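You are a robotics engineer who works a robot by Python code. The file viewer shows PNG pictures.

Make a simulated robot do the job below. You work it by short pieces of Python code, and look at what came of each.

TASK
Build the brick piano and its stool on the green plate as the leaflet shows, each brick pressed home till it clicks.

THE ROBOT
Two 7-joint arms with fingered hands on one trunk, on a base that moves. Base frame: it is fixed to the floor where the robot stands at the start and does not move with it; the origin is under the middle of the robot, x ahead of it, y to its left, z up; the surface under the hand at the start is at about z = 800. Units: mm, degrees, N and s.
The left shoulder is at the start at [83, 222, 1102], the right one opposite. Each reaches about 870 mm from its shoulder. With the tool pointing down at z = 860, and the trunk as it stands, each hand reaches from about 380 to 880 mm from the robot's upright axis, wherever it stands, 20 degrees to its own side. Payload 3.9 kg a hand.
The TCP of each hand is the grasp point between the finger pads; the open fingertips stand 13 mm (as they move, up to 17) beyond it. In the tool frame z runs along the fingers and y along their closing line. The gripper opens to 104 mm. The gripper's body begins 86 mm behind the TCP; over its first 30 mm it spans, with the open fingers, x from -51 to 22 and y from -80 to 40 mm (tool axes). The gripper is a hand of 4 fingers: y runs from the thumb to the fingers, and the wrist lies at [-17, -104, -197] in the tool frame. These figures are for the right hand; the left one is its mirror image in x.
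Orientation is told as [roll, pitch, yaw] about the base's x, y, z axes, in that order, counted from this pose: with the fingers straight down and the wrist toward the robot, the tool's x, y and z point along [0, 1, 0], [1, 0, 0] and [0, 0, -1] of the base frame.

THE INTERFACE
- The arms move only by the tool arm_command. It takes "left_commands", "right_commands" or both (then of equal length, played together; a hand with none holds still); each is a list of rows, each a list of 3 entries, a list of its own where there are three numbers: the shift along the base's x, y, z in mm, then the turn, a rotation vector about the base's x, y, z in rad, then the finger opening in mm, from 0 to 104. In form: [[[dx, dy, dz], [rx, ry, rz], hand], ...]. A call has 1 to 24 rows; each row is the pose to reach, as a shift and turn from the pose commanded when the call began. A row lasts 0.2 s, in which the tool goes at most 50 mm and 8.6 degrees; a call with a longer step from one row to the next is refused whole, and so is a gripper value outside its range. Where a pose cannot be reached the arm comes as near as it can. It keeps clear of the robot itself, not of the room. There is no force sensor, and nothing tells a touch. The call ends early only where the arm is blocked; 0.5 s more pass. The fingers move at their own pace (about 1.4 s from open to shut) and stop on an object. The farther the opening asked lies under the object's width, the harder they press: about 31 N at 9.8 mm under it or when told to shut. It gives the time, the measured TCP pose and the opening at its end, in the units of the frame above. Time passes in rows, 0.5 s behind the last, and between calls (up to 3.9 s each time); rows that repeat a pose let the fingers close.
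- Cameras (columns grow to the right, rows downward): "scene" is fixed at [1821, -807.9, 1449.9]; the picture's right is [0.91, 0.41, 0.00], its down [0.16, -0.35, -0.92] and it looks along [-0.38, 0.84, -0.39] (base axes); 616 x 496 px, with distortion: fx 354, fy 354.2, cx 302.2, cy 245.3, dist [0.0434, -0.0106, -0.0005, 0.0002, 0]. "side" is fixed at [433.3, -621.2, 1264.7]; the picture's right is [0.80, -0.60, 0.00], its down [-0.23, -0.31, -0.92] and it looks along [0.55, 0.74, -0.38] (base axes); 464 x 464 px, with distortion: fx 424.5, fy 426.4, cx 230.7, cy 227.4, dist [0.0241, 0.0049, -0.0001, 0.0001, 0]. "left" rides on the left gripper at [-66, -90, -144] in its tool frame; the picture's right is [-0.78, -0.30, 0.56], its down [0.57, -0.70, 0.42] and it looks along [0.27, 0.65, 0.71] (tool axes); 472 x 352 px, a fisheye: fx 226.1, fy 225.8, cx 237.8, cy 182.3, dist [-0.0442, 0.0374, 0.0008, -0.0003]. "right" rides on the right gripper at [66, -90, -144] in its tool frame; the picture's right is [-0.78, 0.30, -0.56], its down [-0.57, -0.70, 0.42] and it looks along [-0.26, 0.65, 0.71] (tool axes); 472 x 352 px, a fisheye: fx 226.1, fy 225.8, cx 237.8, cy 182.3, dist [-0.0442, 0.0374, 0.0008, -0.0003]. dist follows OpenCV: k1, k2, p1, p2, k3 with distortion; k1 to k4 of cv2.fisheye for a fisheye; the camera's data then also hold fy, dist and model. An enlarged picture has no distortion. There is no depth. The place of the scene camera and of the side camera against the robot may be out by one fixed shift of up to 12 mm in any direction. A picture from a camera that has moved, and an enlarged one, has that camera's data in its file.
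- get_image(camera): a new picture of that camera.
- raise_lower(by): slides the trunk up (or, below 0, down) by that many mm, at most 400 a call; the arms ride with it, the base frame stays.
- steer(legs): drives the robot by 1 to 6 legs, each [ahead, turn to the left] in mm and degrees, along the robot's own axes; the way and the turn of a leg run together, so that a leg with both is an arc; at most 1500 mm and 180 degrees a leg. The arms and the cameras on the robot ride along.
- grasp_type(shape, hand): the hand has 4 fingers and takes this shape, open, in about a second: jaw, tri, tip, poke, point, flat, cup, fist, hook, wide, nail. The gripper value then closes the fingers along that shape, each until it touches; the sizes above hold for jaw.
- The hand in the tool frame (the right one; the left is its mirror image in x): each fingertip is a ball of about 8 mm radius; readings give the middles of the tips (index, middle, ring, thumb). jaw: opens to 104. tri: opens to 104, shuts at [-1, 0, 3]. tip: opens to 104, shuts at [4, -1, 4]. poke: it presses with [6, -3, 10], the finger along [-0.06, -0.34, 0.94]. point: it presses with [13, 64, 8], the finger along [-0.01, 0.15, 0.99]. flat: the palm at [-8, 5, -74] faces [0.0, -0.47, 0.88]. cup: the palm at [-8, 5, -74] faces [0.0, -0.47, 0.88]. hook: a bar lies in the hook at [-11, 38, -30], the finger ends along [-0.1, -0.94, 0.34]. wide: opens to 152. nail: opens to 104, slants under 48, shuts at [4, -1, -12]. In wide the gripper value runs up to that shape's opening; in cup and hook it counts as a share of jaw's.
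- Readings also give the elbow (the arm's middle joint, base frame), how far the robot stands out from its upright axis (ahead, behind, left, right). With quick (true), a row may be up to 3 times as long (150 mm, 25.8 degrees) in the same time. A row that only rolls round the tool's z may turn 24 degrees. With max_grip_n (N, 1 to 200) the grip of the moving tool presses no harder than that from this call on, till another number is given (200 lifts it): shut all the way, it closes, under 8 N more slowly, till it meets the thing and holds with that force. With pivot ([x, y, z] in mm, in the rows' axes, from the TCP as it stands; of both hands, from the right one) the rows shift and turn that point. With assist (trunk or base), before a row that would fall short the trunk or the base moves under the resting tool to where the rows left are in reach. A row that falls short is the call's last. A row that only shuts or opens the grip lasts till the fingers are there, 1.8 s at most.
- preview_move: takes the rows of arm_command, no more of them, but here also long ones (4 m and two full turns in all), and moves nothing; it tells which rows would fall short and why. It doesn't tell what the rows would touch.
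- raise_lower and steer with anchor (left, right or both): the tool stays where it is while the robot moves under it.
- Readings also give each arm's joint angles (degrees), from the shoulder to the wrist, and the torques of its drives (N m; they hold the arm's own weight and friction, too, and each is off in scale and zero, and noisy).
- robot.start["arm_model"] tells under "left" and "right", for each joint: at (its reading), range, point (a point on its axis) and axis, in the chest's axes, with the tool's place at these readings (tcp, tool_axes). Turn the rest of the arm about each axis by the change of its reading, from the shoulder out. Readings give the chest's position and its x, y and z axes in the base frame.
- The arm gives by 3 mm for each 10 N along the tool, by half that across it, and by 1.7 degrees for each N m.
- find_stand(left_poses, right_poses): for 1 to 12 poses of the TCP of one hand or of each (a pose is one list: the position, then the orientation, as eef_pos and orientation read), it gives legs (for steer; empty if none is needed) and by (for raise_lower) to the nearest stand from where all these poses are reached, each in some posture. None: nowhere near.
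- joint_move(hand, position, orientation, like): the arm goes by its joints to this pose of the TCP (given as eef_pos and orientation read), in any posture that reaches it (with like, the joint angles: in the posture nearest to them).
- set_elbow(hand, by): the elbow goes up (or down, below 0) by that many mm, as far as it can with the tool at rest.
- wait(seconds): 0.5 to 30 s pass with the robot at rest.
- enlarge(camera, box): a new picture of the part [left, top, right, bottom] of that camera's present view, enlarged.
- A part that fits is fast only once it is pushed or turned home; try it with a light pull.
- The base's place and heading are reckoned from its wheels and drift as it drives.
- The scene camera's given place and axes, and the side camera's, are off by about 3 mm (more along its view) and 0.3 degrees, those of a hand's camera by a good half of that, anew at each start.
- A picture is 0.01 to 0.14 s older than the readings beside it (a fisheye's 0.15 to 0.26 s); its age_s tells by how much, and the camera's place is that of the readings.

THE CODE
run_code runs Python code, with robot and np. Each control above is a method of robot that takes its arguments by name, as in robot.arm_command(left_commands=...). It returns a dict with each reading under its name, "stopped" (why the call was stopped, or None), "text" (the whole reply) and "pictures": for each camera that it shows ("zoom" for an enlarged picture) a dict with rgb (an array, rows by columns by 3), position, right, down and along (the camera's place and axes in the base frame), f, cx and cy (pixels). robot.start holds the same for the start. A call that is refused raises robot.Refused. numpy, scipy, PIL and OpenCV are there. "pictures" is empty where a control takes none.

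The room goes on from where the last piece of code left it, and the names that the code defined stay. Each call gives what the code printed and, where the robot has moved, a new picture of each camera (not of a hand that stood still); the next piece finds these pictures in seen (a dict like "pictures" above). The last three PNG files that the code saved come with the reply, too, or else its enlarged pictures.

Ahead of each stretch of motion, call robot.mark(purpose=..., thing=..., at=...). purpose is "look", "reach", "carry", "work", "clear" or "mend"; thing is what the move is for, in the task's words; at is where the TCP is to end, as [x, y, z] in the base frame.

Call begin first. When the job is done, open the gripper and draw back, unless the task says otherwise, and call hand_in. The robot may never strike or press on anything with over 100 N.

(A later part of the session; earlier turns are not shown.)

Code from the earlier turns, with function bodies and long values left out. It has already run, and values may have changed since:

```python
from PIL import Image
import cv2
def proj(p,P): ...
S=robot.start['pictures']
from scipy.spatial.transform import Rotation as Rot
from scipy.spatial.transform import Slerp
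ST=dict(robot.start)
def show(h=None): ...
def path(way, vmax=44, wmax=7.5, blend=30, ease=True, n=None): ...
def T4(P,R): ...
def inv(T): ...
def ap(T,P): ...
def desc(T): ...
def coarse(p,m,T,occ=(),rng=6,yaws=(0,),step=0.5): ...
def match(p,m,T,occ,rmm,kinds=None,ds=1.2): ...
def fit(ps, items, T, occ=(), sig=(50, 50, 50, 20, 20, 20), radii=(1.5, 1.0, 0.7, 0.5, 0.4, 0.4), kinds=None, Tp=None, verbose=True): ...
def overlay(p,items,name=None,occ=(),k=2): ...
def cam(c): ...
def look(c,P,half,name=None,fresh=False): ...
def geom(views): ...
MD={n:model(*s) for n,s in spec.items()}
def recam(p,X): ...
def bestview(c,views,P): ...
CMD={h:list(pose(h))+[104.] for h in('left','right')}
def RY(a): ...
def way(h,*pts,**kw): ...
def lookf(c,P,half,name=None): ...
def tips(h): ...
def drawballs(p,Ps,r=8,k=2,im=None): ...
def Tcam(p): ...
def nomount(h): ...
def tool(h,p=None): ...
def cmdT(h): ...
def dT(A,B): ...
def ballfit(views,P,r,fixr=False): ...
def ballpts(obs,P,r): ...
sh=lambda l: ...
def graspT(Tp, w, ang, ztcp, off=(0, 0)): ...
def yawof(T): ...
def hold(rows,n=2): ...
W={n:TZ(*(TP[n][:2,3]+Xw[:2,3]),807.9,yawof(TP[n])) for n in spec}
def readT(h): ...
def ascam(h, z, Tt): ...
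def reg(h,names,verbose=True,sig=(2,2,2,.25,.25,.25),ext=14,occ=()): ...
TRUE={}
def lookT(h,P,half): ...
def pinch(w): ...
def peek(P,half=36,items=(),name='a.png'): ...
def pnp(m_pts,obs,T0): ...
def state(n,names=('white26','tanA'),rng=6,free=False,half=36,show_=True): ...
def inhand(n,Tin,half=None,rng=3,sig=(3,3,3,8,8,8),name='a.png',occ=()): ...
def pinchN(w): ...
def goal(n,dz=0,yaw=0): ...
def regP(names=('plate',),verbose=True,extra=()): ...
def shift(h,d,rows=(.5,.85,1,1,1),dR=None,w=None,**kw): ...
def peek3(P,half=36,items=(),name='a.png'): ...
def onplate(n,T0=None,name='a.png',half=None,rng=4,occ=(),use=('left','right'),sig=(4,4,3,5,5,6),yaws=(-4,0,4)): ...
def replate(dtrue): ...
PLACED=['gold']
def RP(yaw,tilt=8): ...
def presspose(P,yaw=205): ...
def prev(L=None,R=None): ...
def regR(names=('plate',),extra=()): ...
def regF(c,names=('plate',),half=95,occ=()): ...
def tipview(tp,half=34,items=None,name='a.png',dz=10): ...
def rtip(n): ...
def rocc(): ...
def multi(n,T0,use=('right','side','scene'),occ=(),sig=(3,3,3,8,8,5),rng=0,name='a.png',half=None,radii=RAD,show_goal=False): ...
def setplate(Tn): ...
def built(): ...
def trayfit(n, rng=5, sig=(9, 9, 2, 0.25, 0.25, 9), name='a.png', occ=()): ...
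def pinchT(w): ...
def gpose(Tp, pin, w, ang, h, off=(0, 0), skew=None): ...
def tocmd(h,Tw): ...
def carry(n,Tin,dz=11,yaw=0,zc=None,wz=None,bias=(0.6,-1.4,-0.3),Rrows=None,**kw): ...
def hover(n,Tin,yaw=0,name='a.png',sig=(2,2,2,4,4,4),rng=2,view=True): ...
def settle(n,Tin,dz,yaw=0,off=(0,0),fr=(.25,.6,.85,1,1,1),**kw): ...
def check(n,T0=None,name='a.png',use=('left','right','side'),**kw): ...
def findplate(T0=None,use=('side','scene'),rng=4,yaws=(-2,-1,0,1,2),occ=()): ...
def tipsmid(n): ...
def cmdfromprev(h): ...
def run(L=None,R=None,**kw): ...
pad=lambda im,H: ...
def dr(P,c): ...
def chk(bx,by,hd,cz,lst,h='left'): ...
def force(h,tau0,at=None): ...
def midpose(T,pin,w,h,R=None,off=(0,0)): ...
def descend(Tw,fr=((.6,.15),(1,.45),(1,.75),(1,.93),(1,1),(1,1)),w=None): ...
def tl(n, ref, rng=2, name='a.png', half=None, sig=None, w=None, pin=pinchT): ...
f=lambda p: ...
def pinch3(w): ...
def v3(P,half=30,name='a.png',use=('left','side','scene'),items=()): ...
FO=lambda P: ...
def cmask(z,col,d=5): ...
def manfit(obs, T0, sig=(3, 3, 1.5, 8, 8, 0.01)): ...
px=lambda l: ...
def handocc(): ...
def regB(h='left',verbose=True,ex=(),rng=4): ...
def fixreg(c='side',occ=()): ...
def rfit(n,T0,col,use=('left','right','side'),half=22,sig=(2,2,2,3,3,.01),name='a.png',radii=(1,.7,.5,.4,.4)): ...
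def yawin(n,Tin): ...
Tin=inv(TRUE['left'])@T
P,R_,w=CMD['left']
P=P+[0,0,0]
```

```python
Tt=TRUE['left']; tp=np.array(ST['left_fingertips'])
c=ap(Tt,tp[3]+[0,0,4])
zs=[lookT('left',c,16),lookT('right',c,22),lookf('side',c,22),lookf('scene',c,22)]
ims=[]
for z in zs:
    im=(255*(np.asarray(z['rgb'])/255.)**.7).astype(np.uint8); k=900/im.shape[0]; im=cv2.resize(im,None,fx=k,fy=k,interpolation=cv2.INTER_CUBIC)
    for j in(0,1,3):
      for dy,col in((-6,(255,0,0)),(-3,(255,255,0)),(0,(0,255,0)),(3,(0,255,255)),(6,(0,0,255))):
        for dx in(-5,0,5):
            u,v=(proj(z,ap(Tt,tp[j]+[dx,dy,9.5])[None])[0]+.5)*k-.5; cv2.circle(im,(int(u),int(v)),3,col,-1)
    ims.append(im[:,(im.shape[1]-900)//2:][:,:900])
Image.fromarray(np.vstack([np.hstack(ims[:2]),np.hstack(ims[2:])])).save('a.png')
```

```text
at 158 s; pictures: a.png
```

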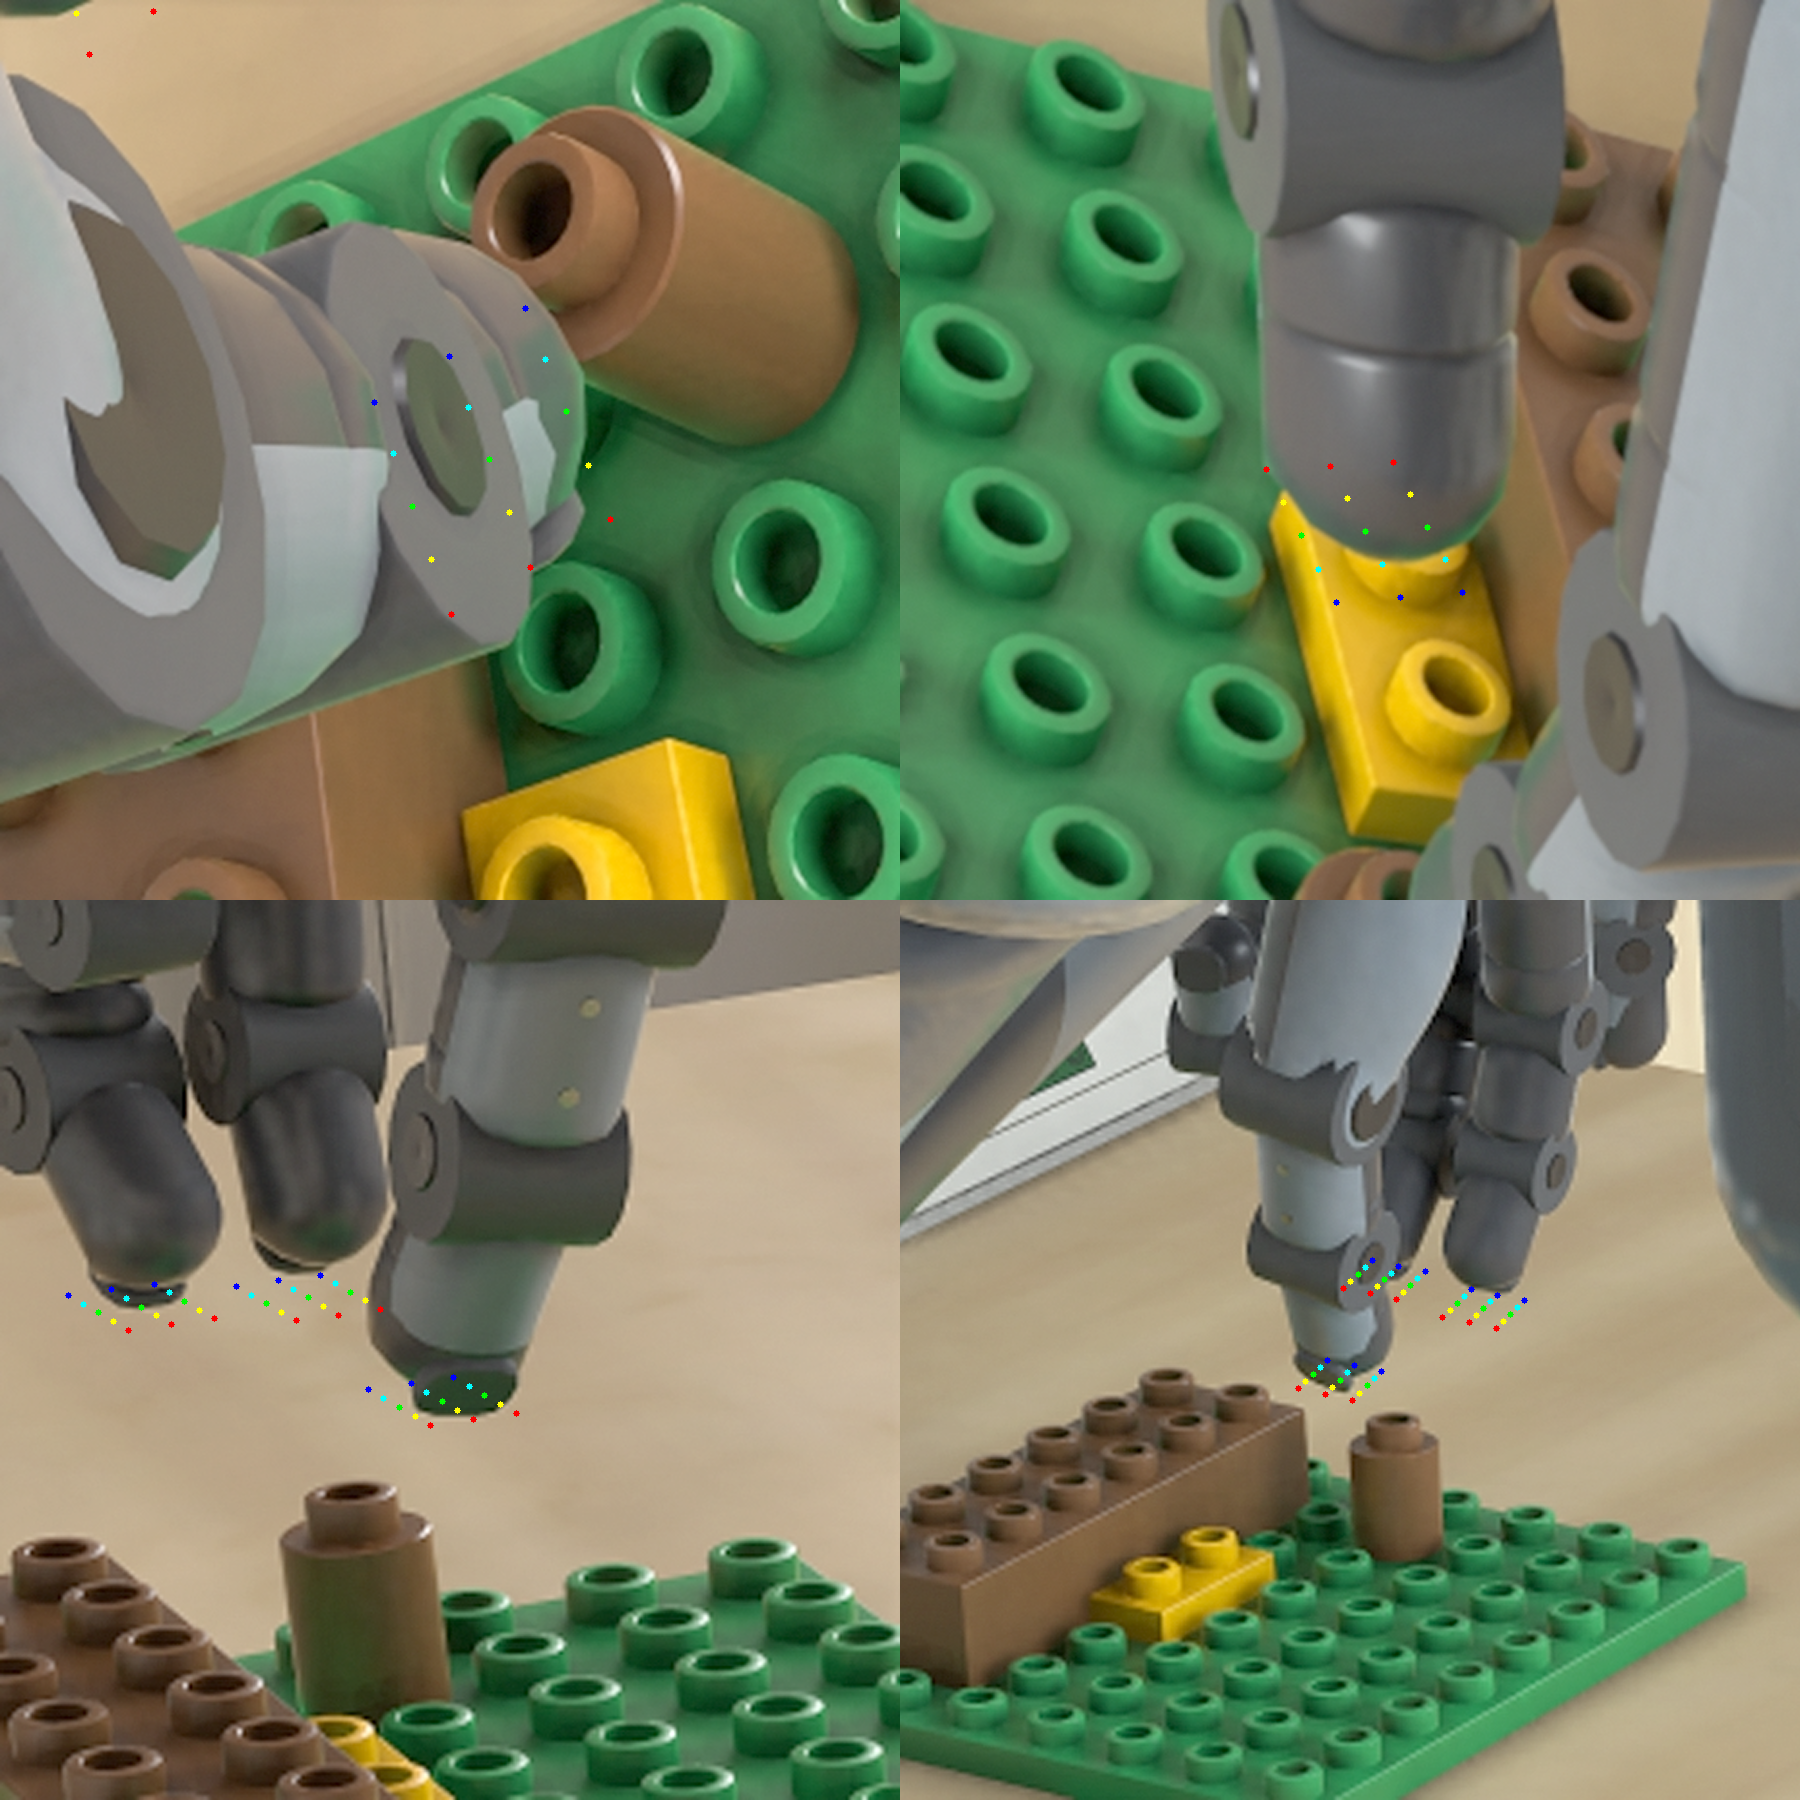

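```python
def thumbpress(n,at,ztop,over,hov=5,rows=(.45,.8,1,1,1)):
    # nail tip of the thumb onto point at (goal frame), then 'over' mm further
    Tt=TRUE['left']; nail=ap(Tt,np.array(ST['left_fingertips'][3])+[0,-4,9.3]); d=ap(goal(n),[at[0],at[1],ztop])-nail
    P,R_,w=CMD['left']; L=path([(P,R_,w),(P+d+[0,0,hov+4],R_,w),(P+d+[0,0,hov],R_,w)],vmax=20,blend=4)+[(P+d+[0,0,1],R_,w)]+[(P+d-[0,0,over*f],R_,w) for f in rows]
    return L
robot.mark(purpose='work',thing='brown round leg brick',at=goal('leg2',35)[:3,3].round().tolist())
tau0=np.array(ST['left_joint torques'])
L=thumbpress('leg2',(0.6,-1.6),23.4,6); assert prev(L); run(L); print(force('left',tau0))
T=check('leg2',goal('leg2'),use=('left','right','side'),sig=(2,2,2,4,4,.01),half=24)
```

```text
every row is in reach
left meas [871.3 558.5 844.4] -cmd [2.9 1.4 6.3] [-0.2 -0.  -0.2] w 24 23.0 tips [-8.4, 19.7, 4.9] [1.3, -21.4, 3.0] t 160.2
[ 3.6 -5.3 13.2]
  fit n 1922/1994 med|r| 0.29 px sd [0.06 0.03 0.1  0.11 0.12 0.04]
  true-camimplied [-0.01 -3.19 -1.38  0.04 -0.17  0.24] true-cmd [ 1.54 -3.02  5.94 -0.29 -0.01  0.08] true-read [-1.33 -4.41 -0.37 -0.05  0.01  0.33]
  fit n 207/259 med|r| 0.72 px sd [0.07 0.06 0.08 0.28 0.27 0.01]
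leg2 in goal frame [-0.33 -0.02 -0.   -0.23 -0.25  0.  ]
  tips in goal frame [[3.4, 43.7, 33.1], [1.9, 1.4, 32.9]]
at 160 s; pictures: scene, left, side, a.png
```

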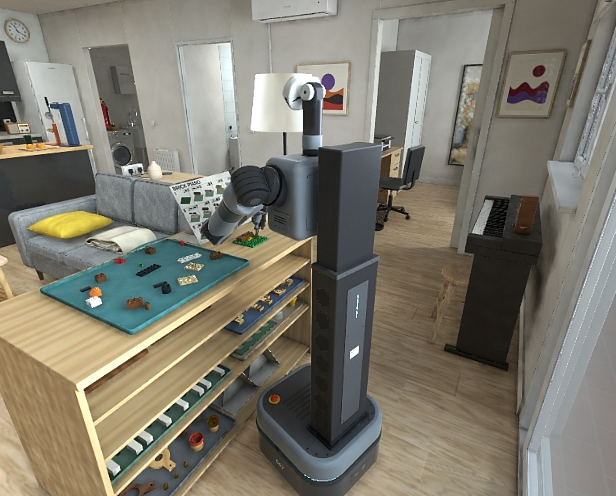

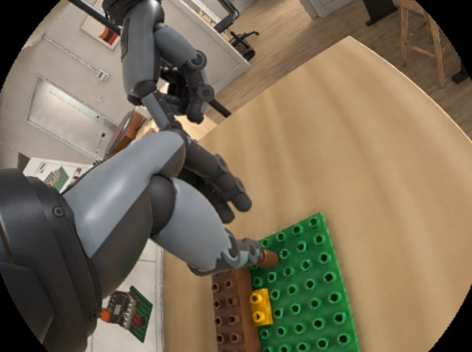

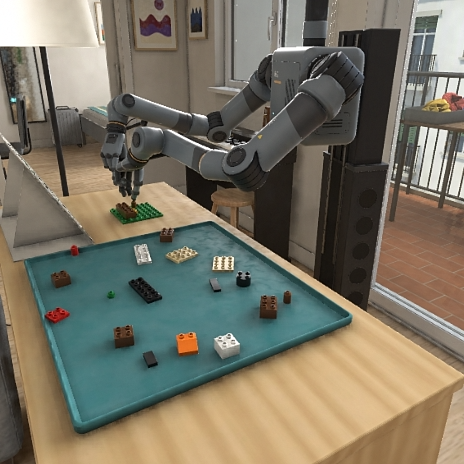

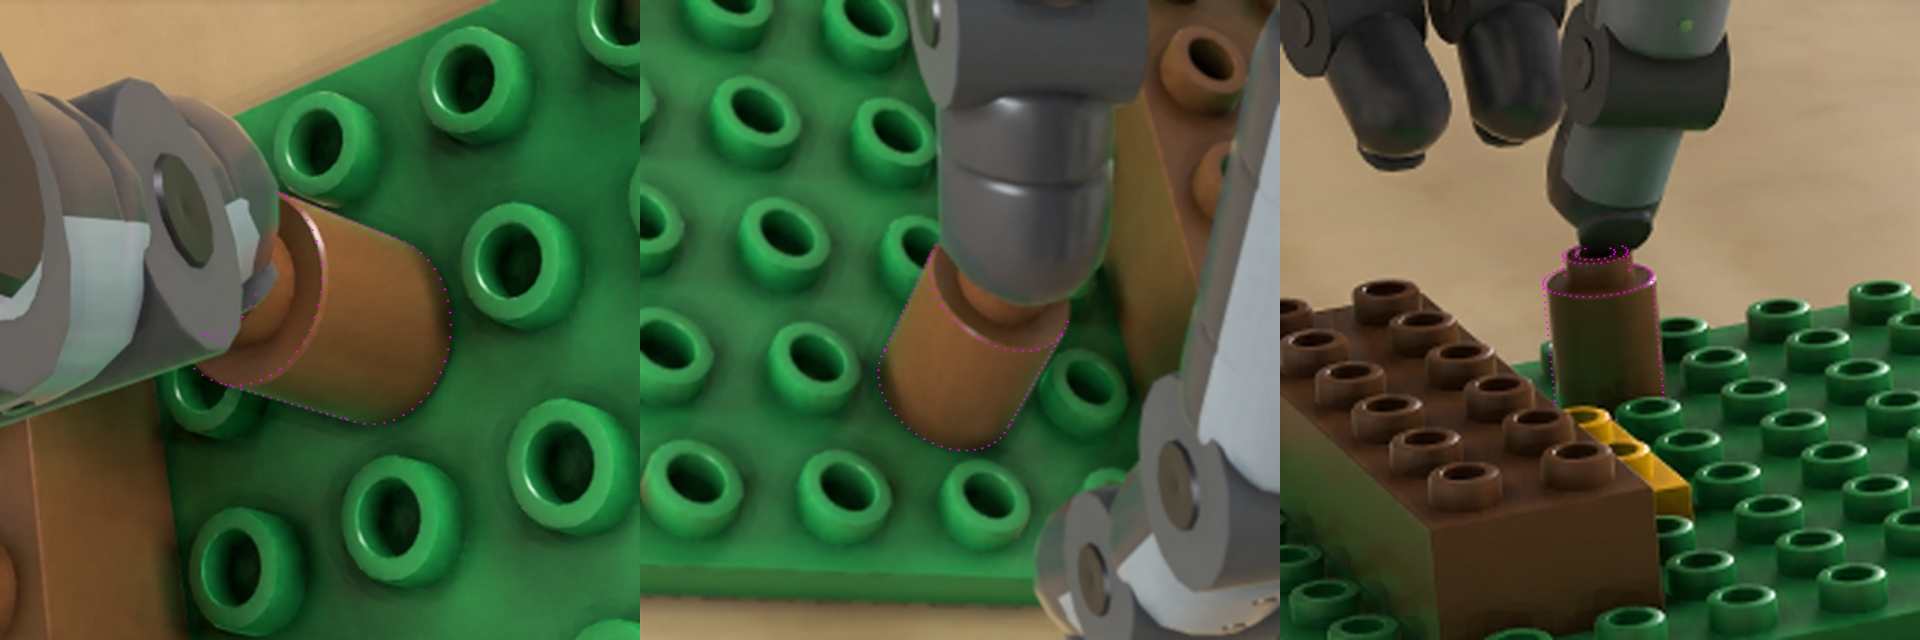

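```python
PLACED.append('leg2'); W['leg2']=goal('leg2')
def leave(P2,R2,w2,zc=885,up=(4,10,22),via=None,lead=(0,0,26),**kw):
    P,R_,w=CMD['left']; L=[(P+[0,0,z],R_,w) for z in up]; P1=L[-1][0]; P2=np.array(P2,float)
    u=(P2-P)[:2]/np.linalg.norm((P2-P)[:2]); zc=max(zc,P1[2]+8)
    pts=[(P1,R_,w),(np.r_[P[:2]+u*15,zc],R_,w)]+(via or [])+[(np.r_[P2[:2]-u*45,max(P2[2]+22,min(zc,875))],R2,w2),(P2,R2,w2)]
    return L+path(pts,blend=20,vmax=47,wmax=8.1,**kw)
R2=RY(240); P2=W['leg1'][:3,3]+[0,0,15+24]-R2@[0.9,0.6,3.5]-[.8,-1,-.3]
robot.mark(purpose='reach',thing='second brown round leg brick',at=(P2-[0,0,24]).round().tolist())
L=leave(P2,R2,26.); print(len(L)); assert prev(L); run(hold(L,2),max_grip_n=4); show('left')
T=tl('leg1',['b23b'],rng=3)
```

```text
24
every row is in reach
left meas [ 924.2 -160.   849.4] -cmd [ 1.4 -2.  -1.3] [ 0.2  0.3 -0.2] w 26.0 25.4 tips [-9.6, 20.6, 3.9] [0.0, -22.1, 2.5] t 165.5
left meas [ 924.2 -159.7  849.6] -cmd [ 1.4 -1.7 -1.1] [ 0.1  0.3 -0.2] w 26.0 25.4 tips [-9.6, 20.6, 3.9] [0.0, -22.1, 2.5] t 165.9
left [924.2, -159.7, 849.6] [-0.3, -0.1, -120.2] w 25.4 q [-36.4, 27.6, 11.7, 133.8, -3.6, -91.0, 77.7] elb [1329.0, -136.3, 982.1]
t 165.9 base [1363.2, 226.1, 160.8] chest [1363.2, 223.8, 1199.0] out [670.0, 235.0, 568.0, 439.0]
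  fit n 479/487 med|r| 0.47 px sd [0.08 0.16 0.22 0.15 0.14 0.09]
  true-camimplied [-0.91  0.36 -0.72  0.12  0.19  0.15] true-cmd [ 2.63 -0.51 -0.69  0.3   0.35 -0.05] true-read [1.18 1.22 0.41 0.23 0.04 0.15]
  fit n 92/93 med|r| 0.91 px sd [0.05 0.09 0.1  0.1  0.09 0.01]
leg1 [ 924.07 -159.6   807.91    0.02    0.02    0.  ] moved [ 0.03  0.34  0.01  0.02  0.02 -0.  ] 
 tips in part frame [[-17.4, -11.9, 38.2], [12.3, 20.3, 39.6]] mid [-2.5  4.2 38.9]
at 166 s; pictures: scene, left, side, a.png
```

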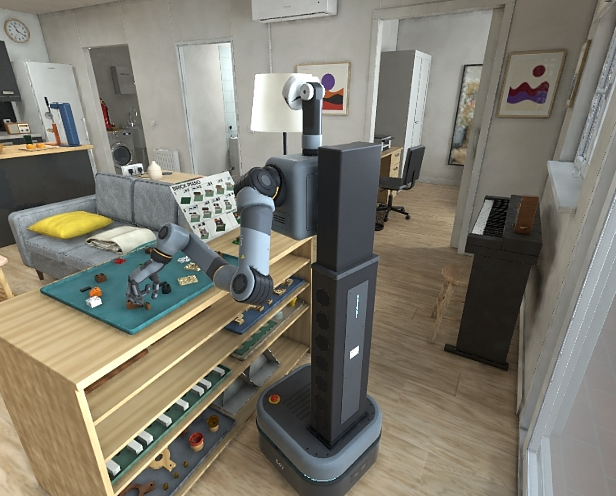

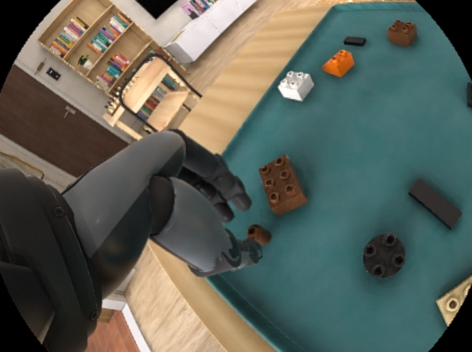

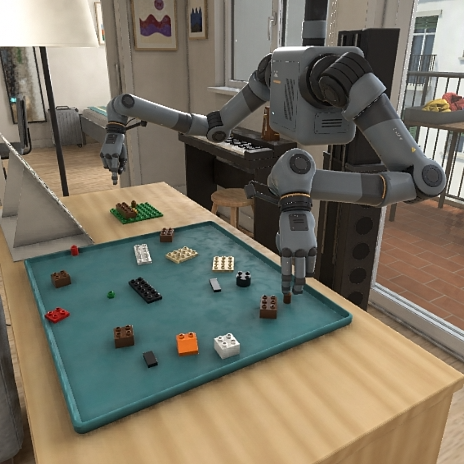

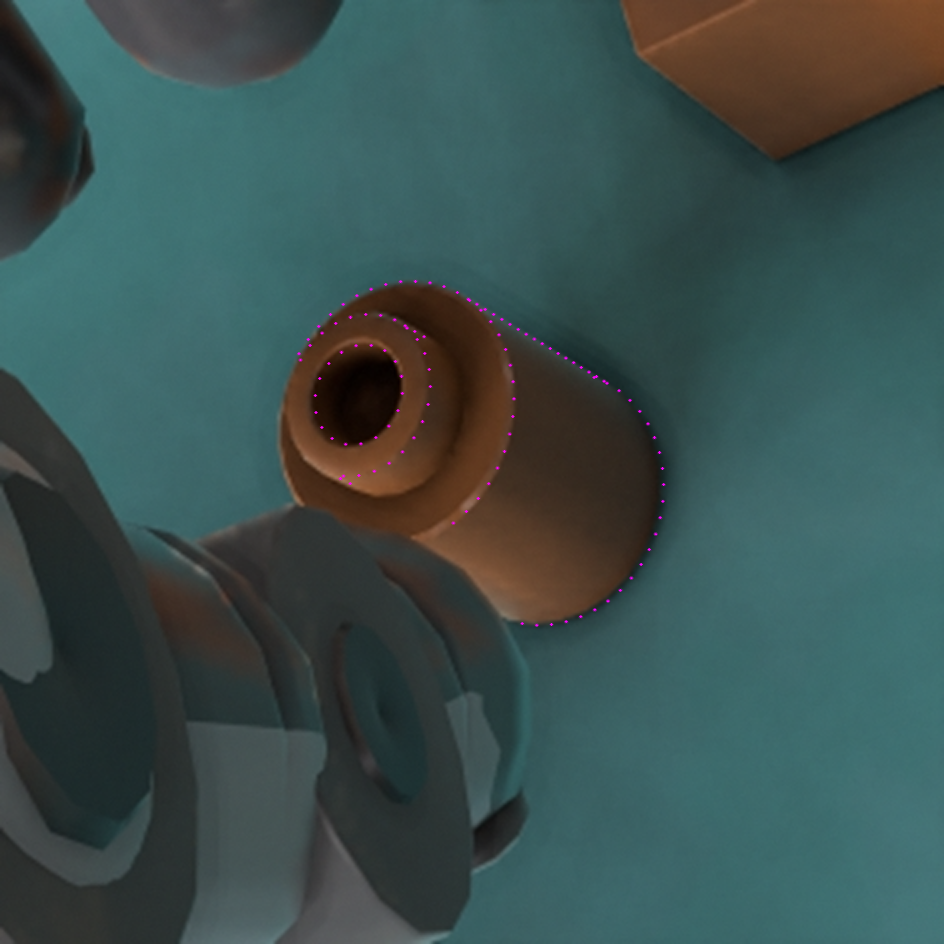

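```python
print('last grip: leg in tool',Tin[:3,3].round(1))
Rt=TRUE['left'][:3,:3]; Tw=T4(T[:3,3]+[0,0,15.3]-Rt@[1.8,-1.0,3.5],Rt)
L=descend(Tw,fr=((.8,.2),(1,.55),(1,.85),(1,1),(1,1))); run(L); run([(L[-1][0],L[-1][1],0.)]*6,max_grip_n=4); print(ST['left_fingertips'])
reg('left',['b23b'],sig=(6,6,3,.25,.25,.25))
def tripose(h):
    tp=np.array(ST['left_fingertips'])[[0,1,3]]; nrm=np.cross(tp[1]-tp[0],tp[2]-tp[0]); nrm/=np.linalg.norm(nrm); nrm*=-np.sign(nrm[2])
    c=np.linalg.solve(np.array([tp[1]-tp[0],tp[2]-tp[0],nrm]),[(tp[1]@tp[1]-tp[0]@tp[0])/2,(tp[2]@tp[2]-tp[0]@tp[0])/2,nrm@tp[0]])
    Tt=TRUE['left']; up=Tt[:3,:3]@nrm; R_=Rot.align_vectors([up],[[0,0,1]])[0].as_matrix(); print('circumradius',np.linalg.norm(c-tp[0]).round(1),'centre',c.round(1)); return T4(ap(Tt,c)-up*h,R_)
T0=tripose(15.3); T0[2,3]=808.2; print(desc(T0))
def lfit(n,T0,col,sig=(1.5,1.5,.3,3,3,.01),name='a.png',rng=2):
    z=cmask(lookT('left',ap(T0,[0,0,MD[n]['h']*.65]),20),col); i,m,_,t=np.array(ST['left_fingertips'],float); oc=[(dict(caps=[(p,p,6.5) for p in(i,m,t)]),TRUE['left'])]
    T=coarse(z,MD[n],T0,occ=oc,rng=rng,step=.25); T=fit(z,MD[n],T,occ=oc,sig=sig,radii=(1,.7,.5,.4,.3),Tp=T0); print(desc(T),'in tool',(inv(TRUE['left'])@T)[:3,3].round(1)); overlay(z,[(MD[n],T)],name,occ=oc); return T
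T=lfit('leg1',T0,'brown')
```

```text
last grip: leg in tool [ 0.1 -2.2 17.3]
step [ -3.3  -1.1 -23.3]
left meas [ 920.3 -159.2  827.1] -cmd [ 0.9 -0.1 -0.3] [ 0.1  0.3 -0.2] w 26.0 25.4 tips [-9.6, 20.6, 3.9] [0.0, -22.1, 2.5] t 167.2
left meas [ 920.4 -159.2  827.3] -cmd [ 1.  -0.1 -0.1] [ 0.1  0.3 -0.2] w 0.0 3.0 tips [-7.9, 10.5, 3.7] [-0.7, -10.6, 2.6] t 169.2
[[-7.9, 10.5, 3.7], [10.6, 9.8, 5.2], [29.8, -6.7, -59.1], [-0.7, -10.6, 2.6]]
  fit n 477/481 med|r| 0.52 px sd [0.07 0.17 0.19 0.15 0.14 0.1 ]
  true-camimplied [ 0.31  1.27 -0.29  0.18  0.15  0.13] true-cmd [ 0.78 -0.28 -0.8   0.16  0.31 -0.01] true-read [-0.21 -0.15 -0.69  0.1   0.    0.19]
circumradius 12.5 centre [1.1 1.8 3.7]
[ 919.66 -159.66  808.2     6.56    2.16    0.12]
  fit n 36/40 med|r| 0.67 px sd [0.48 0.5  0.3  1.22 1.26 0.02]
[ 921.12 -160.45  808.24    6.25    1.07    0.12] in tool [ 1.5  0.5 18.4]
at 169 s; pictures: scene, left, side, a.png
```

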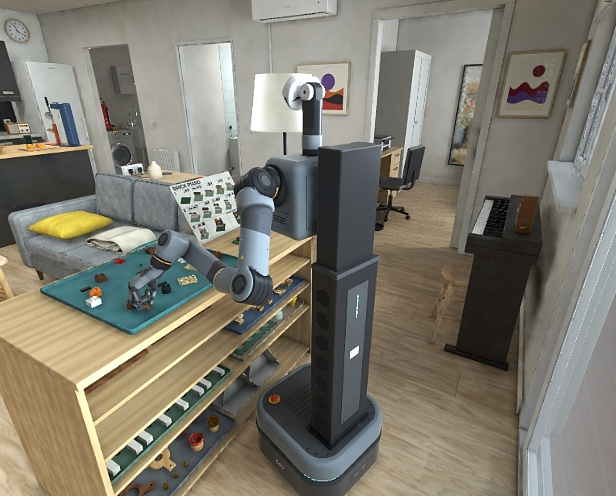

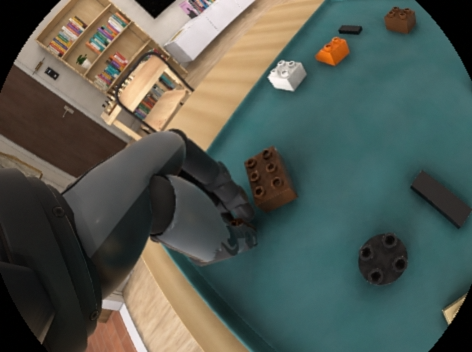

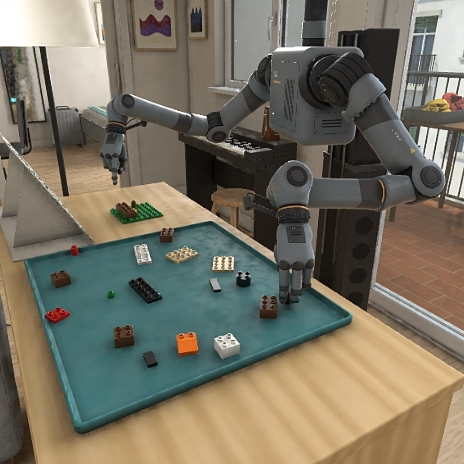

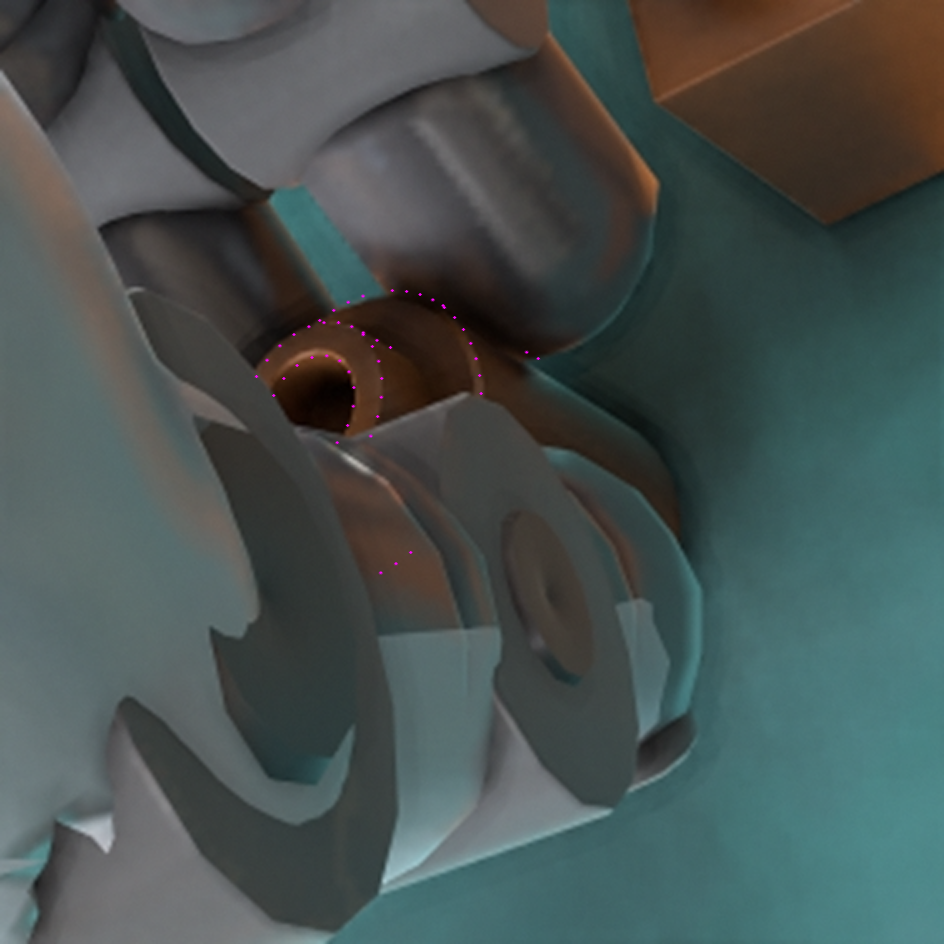

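```python
run([tuple(CMD['left'])]*2); print(ST['left_fingertips'])
reg('left',['b23b'],sig=(6,6,3,.25,.25,.25),verbose=False)
T0=tripose(15.3); T0[2,3]=808.3; T=lfit('leg1',T0,'brown',name='b.png')
Tin=inv(TRUE['left'])@T
robot.mark(purpose='carry',thing='second brown round leg brick',at=goal('leg1',18)[:3,3].round().tolist())
def carry(n,Tin,dz=11,yaw=0,zc=None,bias=(-.8,-3.4,0),Rrows=None,up=(5,15),**kw):
    Tw=goal(n,dz,yaw)@inv(Tin); P,R_,w=CMD['left']; Rc=Tw[:3,:3]@TRUE['left'][:3,:3].T@R_; Pc=Tw[:3,3]-bias
    top=max([ap(W[k],[0,0,MD[k]['h']+4])[2] for k in ['plate']+PLACED]+[832]); under=(TRUE['left']@Tin)[2,3]-P[2]
    zc=zc or max(top+18-under,Pc[2]+15); z1=max(832+16-under,P[2]+up[-1]+12)
    L=[(P+[0,0,z],R_,w) for z in up]; P1=L[-1][0]
    u=(Pc-P)[:2]/np.linalg.norm((Pc-P)[:2]); D=np.linalg.norm((Pc-P)[:2]); Rm=Slerp([0,1],Rot.from_matrix([R_,Rc]))(1-150/D).as_matrix()
    L+=path([(P1,R_,w),(np.r_[P[:2]+u*10,z1],R_,w),(np.r_[Pc[:2]-u*150,zc],Rm,w),(np.r_[Pc[:2]-u*14,zc],Rc,w),(np.r_[Pc[:2],Pc[2]+10],Rc,w),(Pc,Rc,w)],blend=16,vmax=47,wmax=8.2)
    L=hold(L,2); print(len(L)); assert prev(L); return run(L,Rrows,**kw)
carry('leg1',Tin,dz=9,yaw=-137); show('left'); print(ST['left_fingertips'])
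regB('left'); cam('right'); regB('right',False); S['side']=cam('side'); fixreg('side')
T=rfit('leg1',TRUE['left']@Tin,'brown')
```

```text
left meas [ 920.4 -159.2  827.3] -cmd [ 1.  -0.1 -0.1] [ 0.1  0.3 -0.2] w 0.0 3.0 tips [-7.9, 10.5, 3.7] [-0.7, -10.6, 2.6] t 169.7
[[-7.9, 10.5, 3.7], [10.6, 9.8, 5.2], [29.8, -6.7, -59.1], [-0.7, -10.6, 2.6]]
circumradius 12.5 centre [1.1 1.8 3.7]
  fit n 36/41 med|r| 0.67 px sd [0.43 0.5  0.3  1.18 1.13 0.02]
[ 921.26 -160.35  808.34    6.38    0.73    0.12] in tool [ 1.5  0.3 18.3]
24
every row is in reach
left meas [873.5 454.5 834.2] -cmd [0.7 0.8 0.4] [ 0.  -0.3 -0.3] w 0.0 4.6 tips [-8.2, 10.8, 4.1] [-0.2, -10.8, 2.7] t 174.7
left [873.5, 454.5, 834.2] [3.5, -5.1, 101.7] w 4.6 q [33.6, 28.0, -53.4, 103.3, 36.5, -56.0, 5.6] elb [1018.3, 7.9, 989.3]
t 174.7 base [1363.2, 226.1, 160.8] chest [1364.3, 223.8, 1198.1] out [670.0, 235.0, 390.0, 440.0]
[[-8.2, 10.8, 4.1], [11.5, 8.8, 4.6], [29.8, -5.6, -60.0], [-0.2, -10.8, 2.7]]
  fit n 1597/1726 med|r| 0.32 px sd [0.08 0.11 0.16 0.09 0.12 0.05]
  true-camimplied [ 0.71 -1.71 -1.79 -0.06 -0.03  0.03] true-cmd [ 1.29 -2.53 -0.78 -0.33 -0.34 -0.1 ] true-read [ 0.64 -3.36 -1.2  -0.34 -0.    0.17]
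  fit n 2527/2647 med|r| 0.44 px sd [0.18 0.53 0.2  0.03 0.03 0.05]
side [-0.13 -0.64  0.37 -0.   -0.01  0.05]
  fit n 116/126 med|r| 0.61 px sd [0.13 0.19 0.08 0.54 0.35 0.01]
[52, 64]
leg1 in goal frame [1.91 0.32 9.19] axis tilt x,y [0.5 0.6] change [-0.19 -0.47  0.98 -0.27  0.5  -0.  ]
at 175 s; pictures: scene, left, side, b.png, a.png
```

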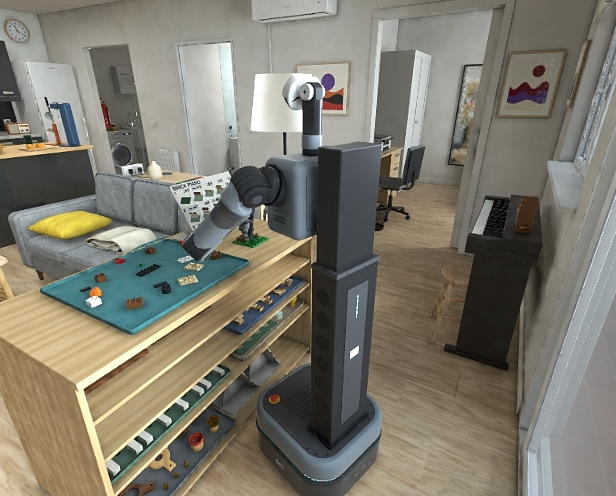

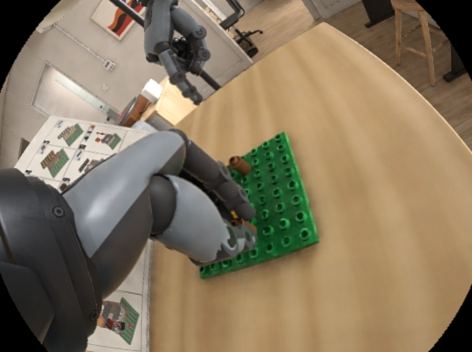

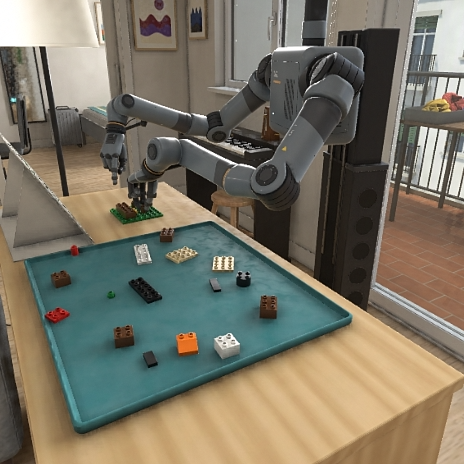

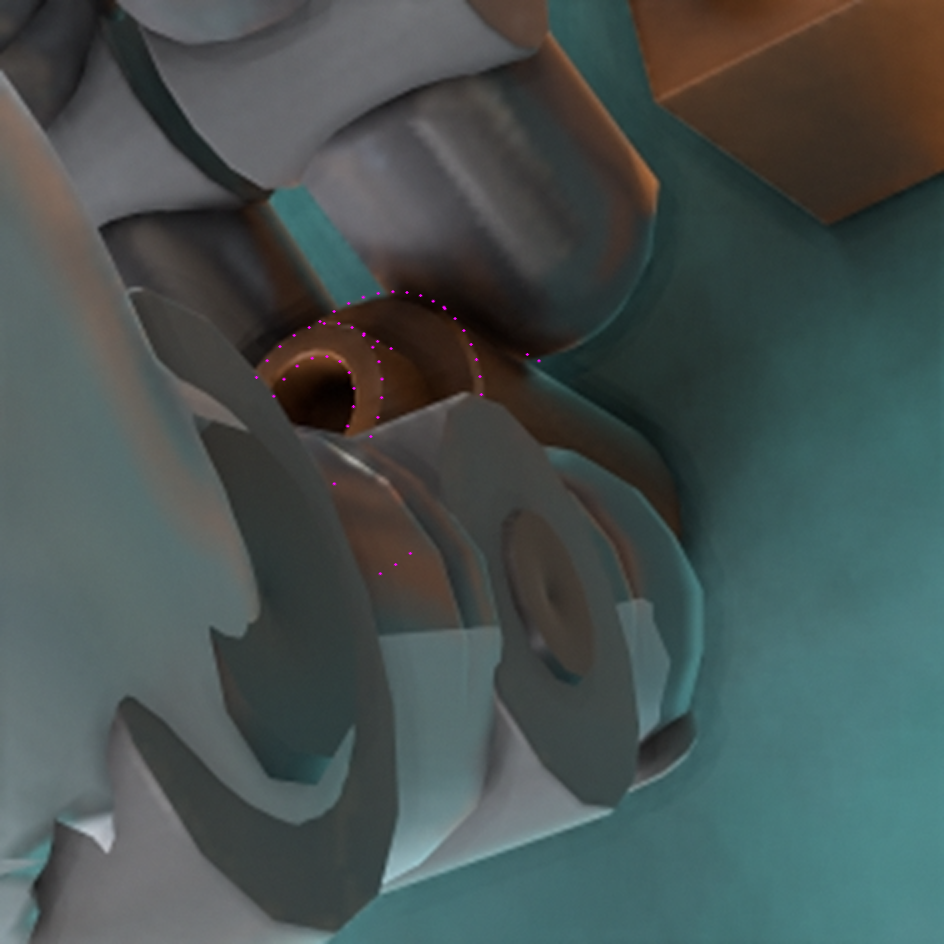

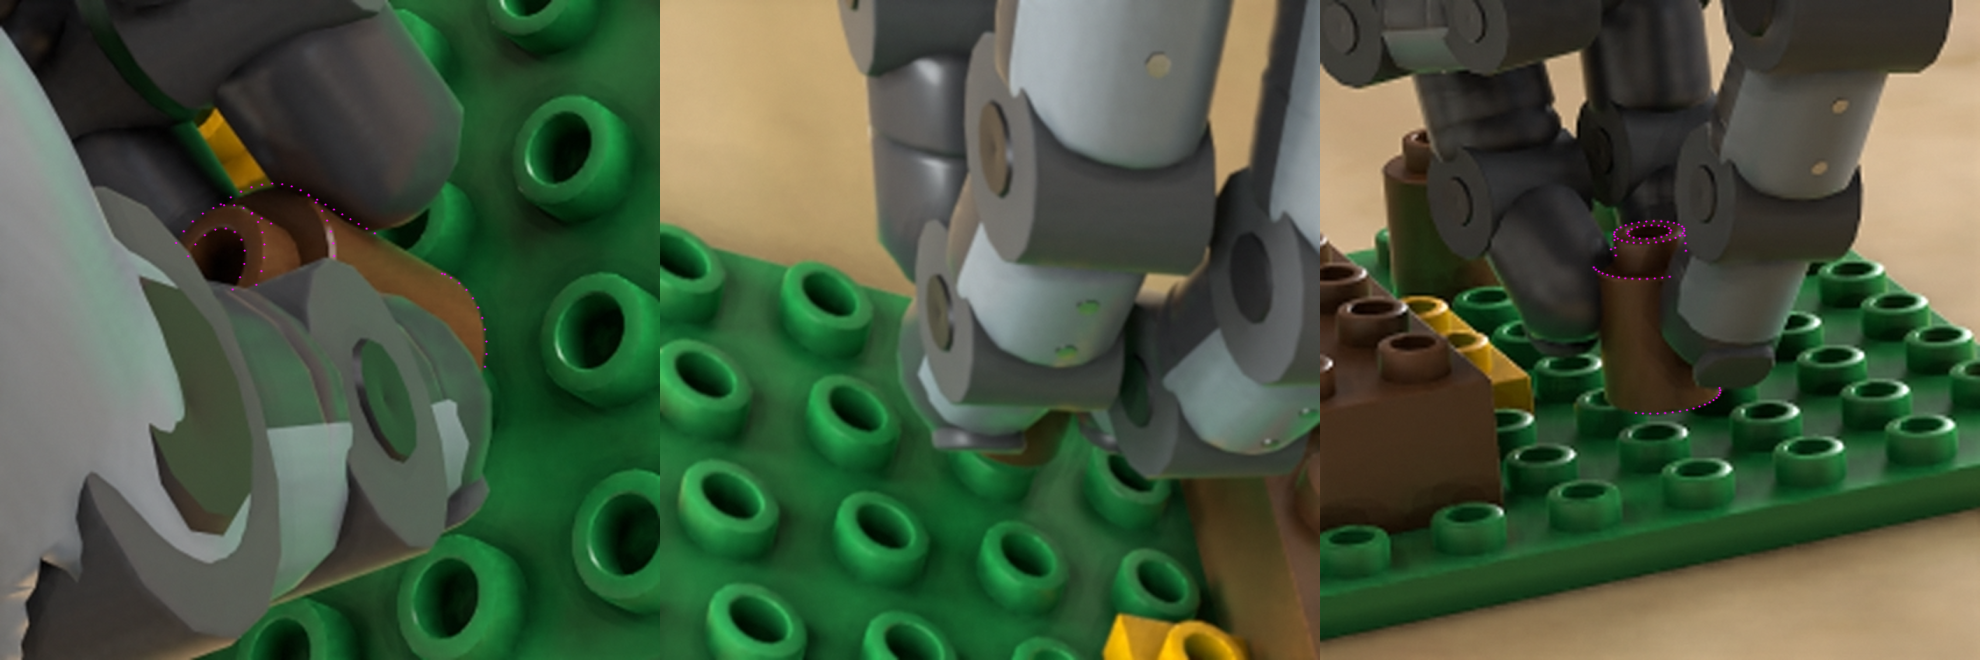

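```python
Tin=inv(TRUE['left'])@T
settle('leg1',Tin,5.4,yaw=yawin('leg1',Tin),off=(0,0),fr=(.4,.8,1,1))
regB('left'); T=rfit('leg1',TRUE['left']@Tin,'brown',use=('left','side'),sig=(.5,.5,.5,1,1,.01))
```

```text
step [-2.06 -0.48 -3.77]
left meas [871.2 453.7 830.8] -cmd [0.4 0.5 0.8] [-0.1 -0.  -0.3] w 0.0 3.7 tips [-8.2, 10.8, 4.1] [-0.2, -10.8, 2.7] t 175.6
  fit n 1612/1746 med|r| 0.33 px sd [0.07 0.12 0.17 0.1  0.13 0.05]
  true-camimplied [ 0.53 -3.14 -0.8  -0.13 -0.08  0.08] true-cmd [-0.09 -3.02  0.76 -0.24 -0.01 -0.03] true-read [-0.51 -3.53 -0.04 -0.16  0.02  0.27]
  fit n 110/117 med|r| 0.89 px sd [0.14 0.17 0.09 0.51 0.36 0.01]
[51, 59]
leg1 in goal frame [-1.77 -0.38  6.27] axis tilt x,y [-0.3 -0.2] change [-0.29  0.12 -0.68  0.14 -0.62 -0.  ]
at 176 s; pictures: scene, left, side, a.png
```

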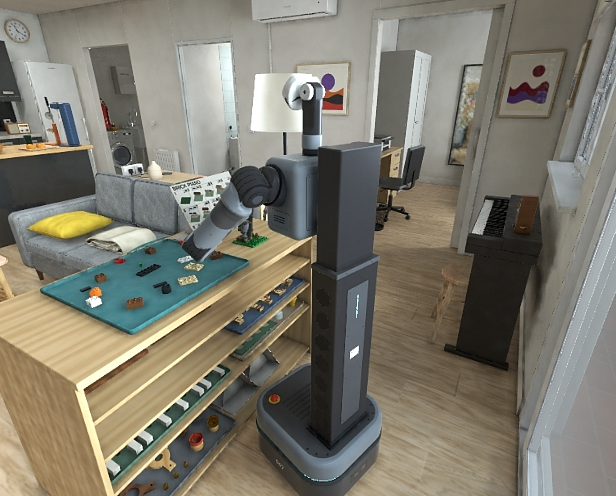

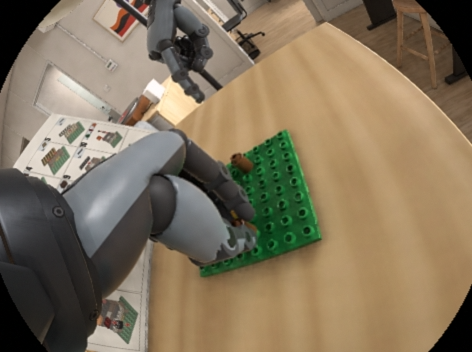

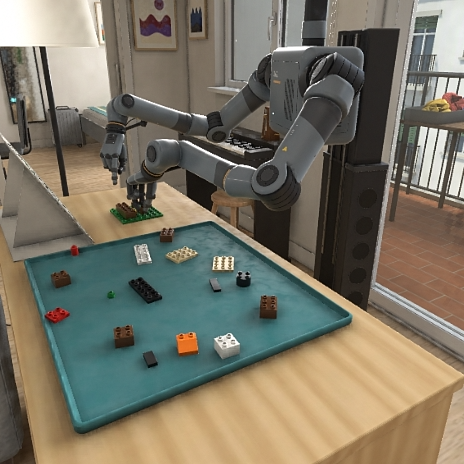

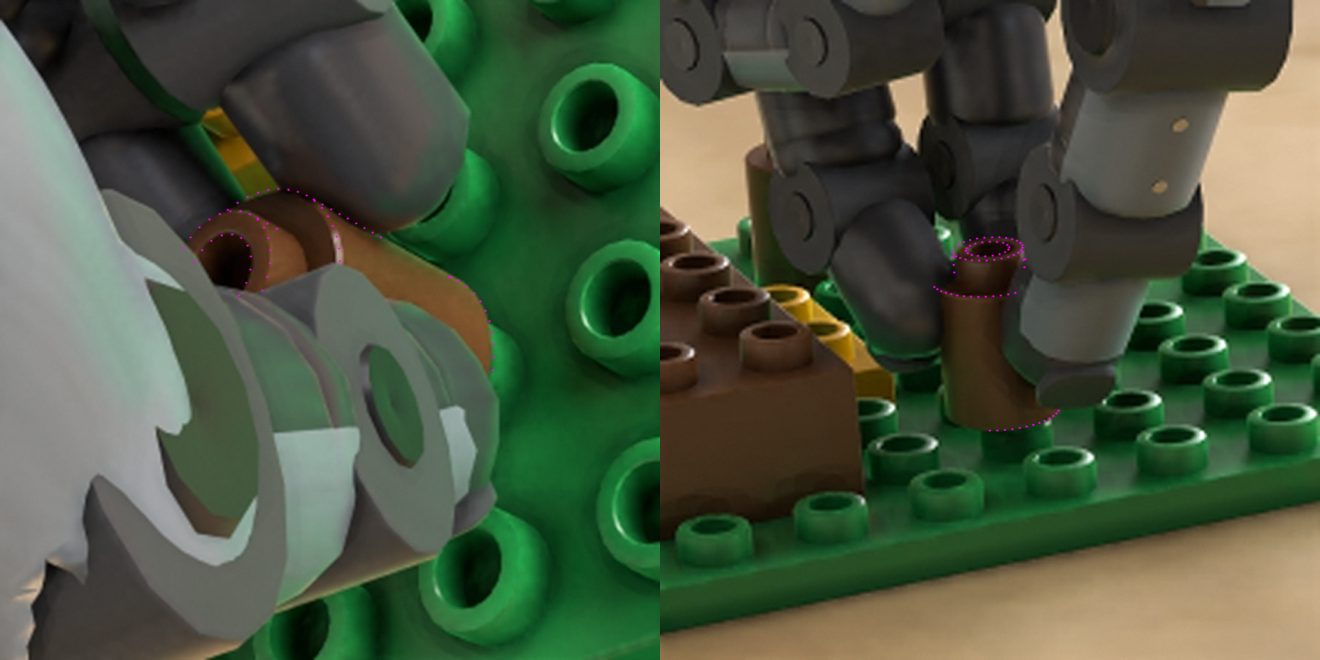

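```python
Tin=inv(TRUE['left'])@T
P,R_,w=CMD['left']; d=np.array([1.6,.35,0])
run([(P+d+[0,0,-z],R_,w) for z in(0.3,1,1.8,1.8)])
regB('left'); T=rfit('leg1',TRUE['left']@Tin,'brown',use=('left','side'),sig=(.5,.5,.5,1,1,.01))
```

```text
left meas [872.2 452.8 828.6] -cmd [-0.2 -0.7  0.4] [-0.1 -0.  -0.3] w 0.0 3.7 tips [-8.0, 9.6, 3.3] [-0.2, -10.8, 2.7] t 176.6
  fit n 1539/1685 med|r| 0.34 px sd [0.08 0.13 0.18 0.1  0.13 0.05]
  true-camimplied [ 0.73 -2.82 -0.76 -0.17 -0.12  0.06] true-cmd [-0.4  -3.76  0.97 -0.27 -0.01 -0.04] true-read [-0.22 -3.02  0.57 -0.2   0.01  0.26]
  fit n 94/108 med|r| 0.94 px sd [0.14 0.18 0.1  0.49 0.36 0.01]
[45, 49]
leg1 in goal frame [-0.74 -0.4   4.25] axis tilt x,y [-0.3 -0.2] change [-0.27  0.36 -0.43 -0.03 -0.05 -0.  ]
at 177 s; pictures: scene, side, a.png
```

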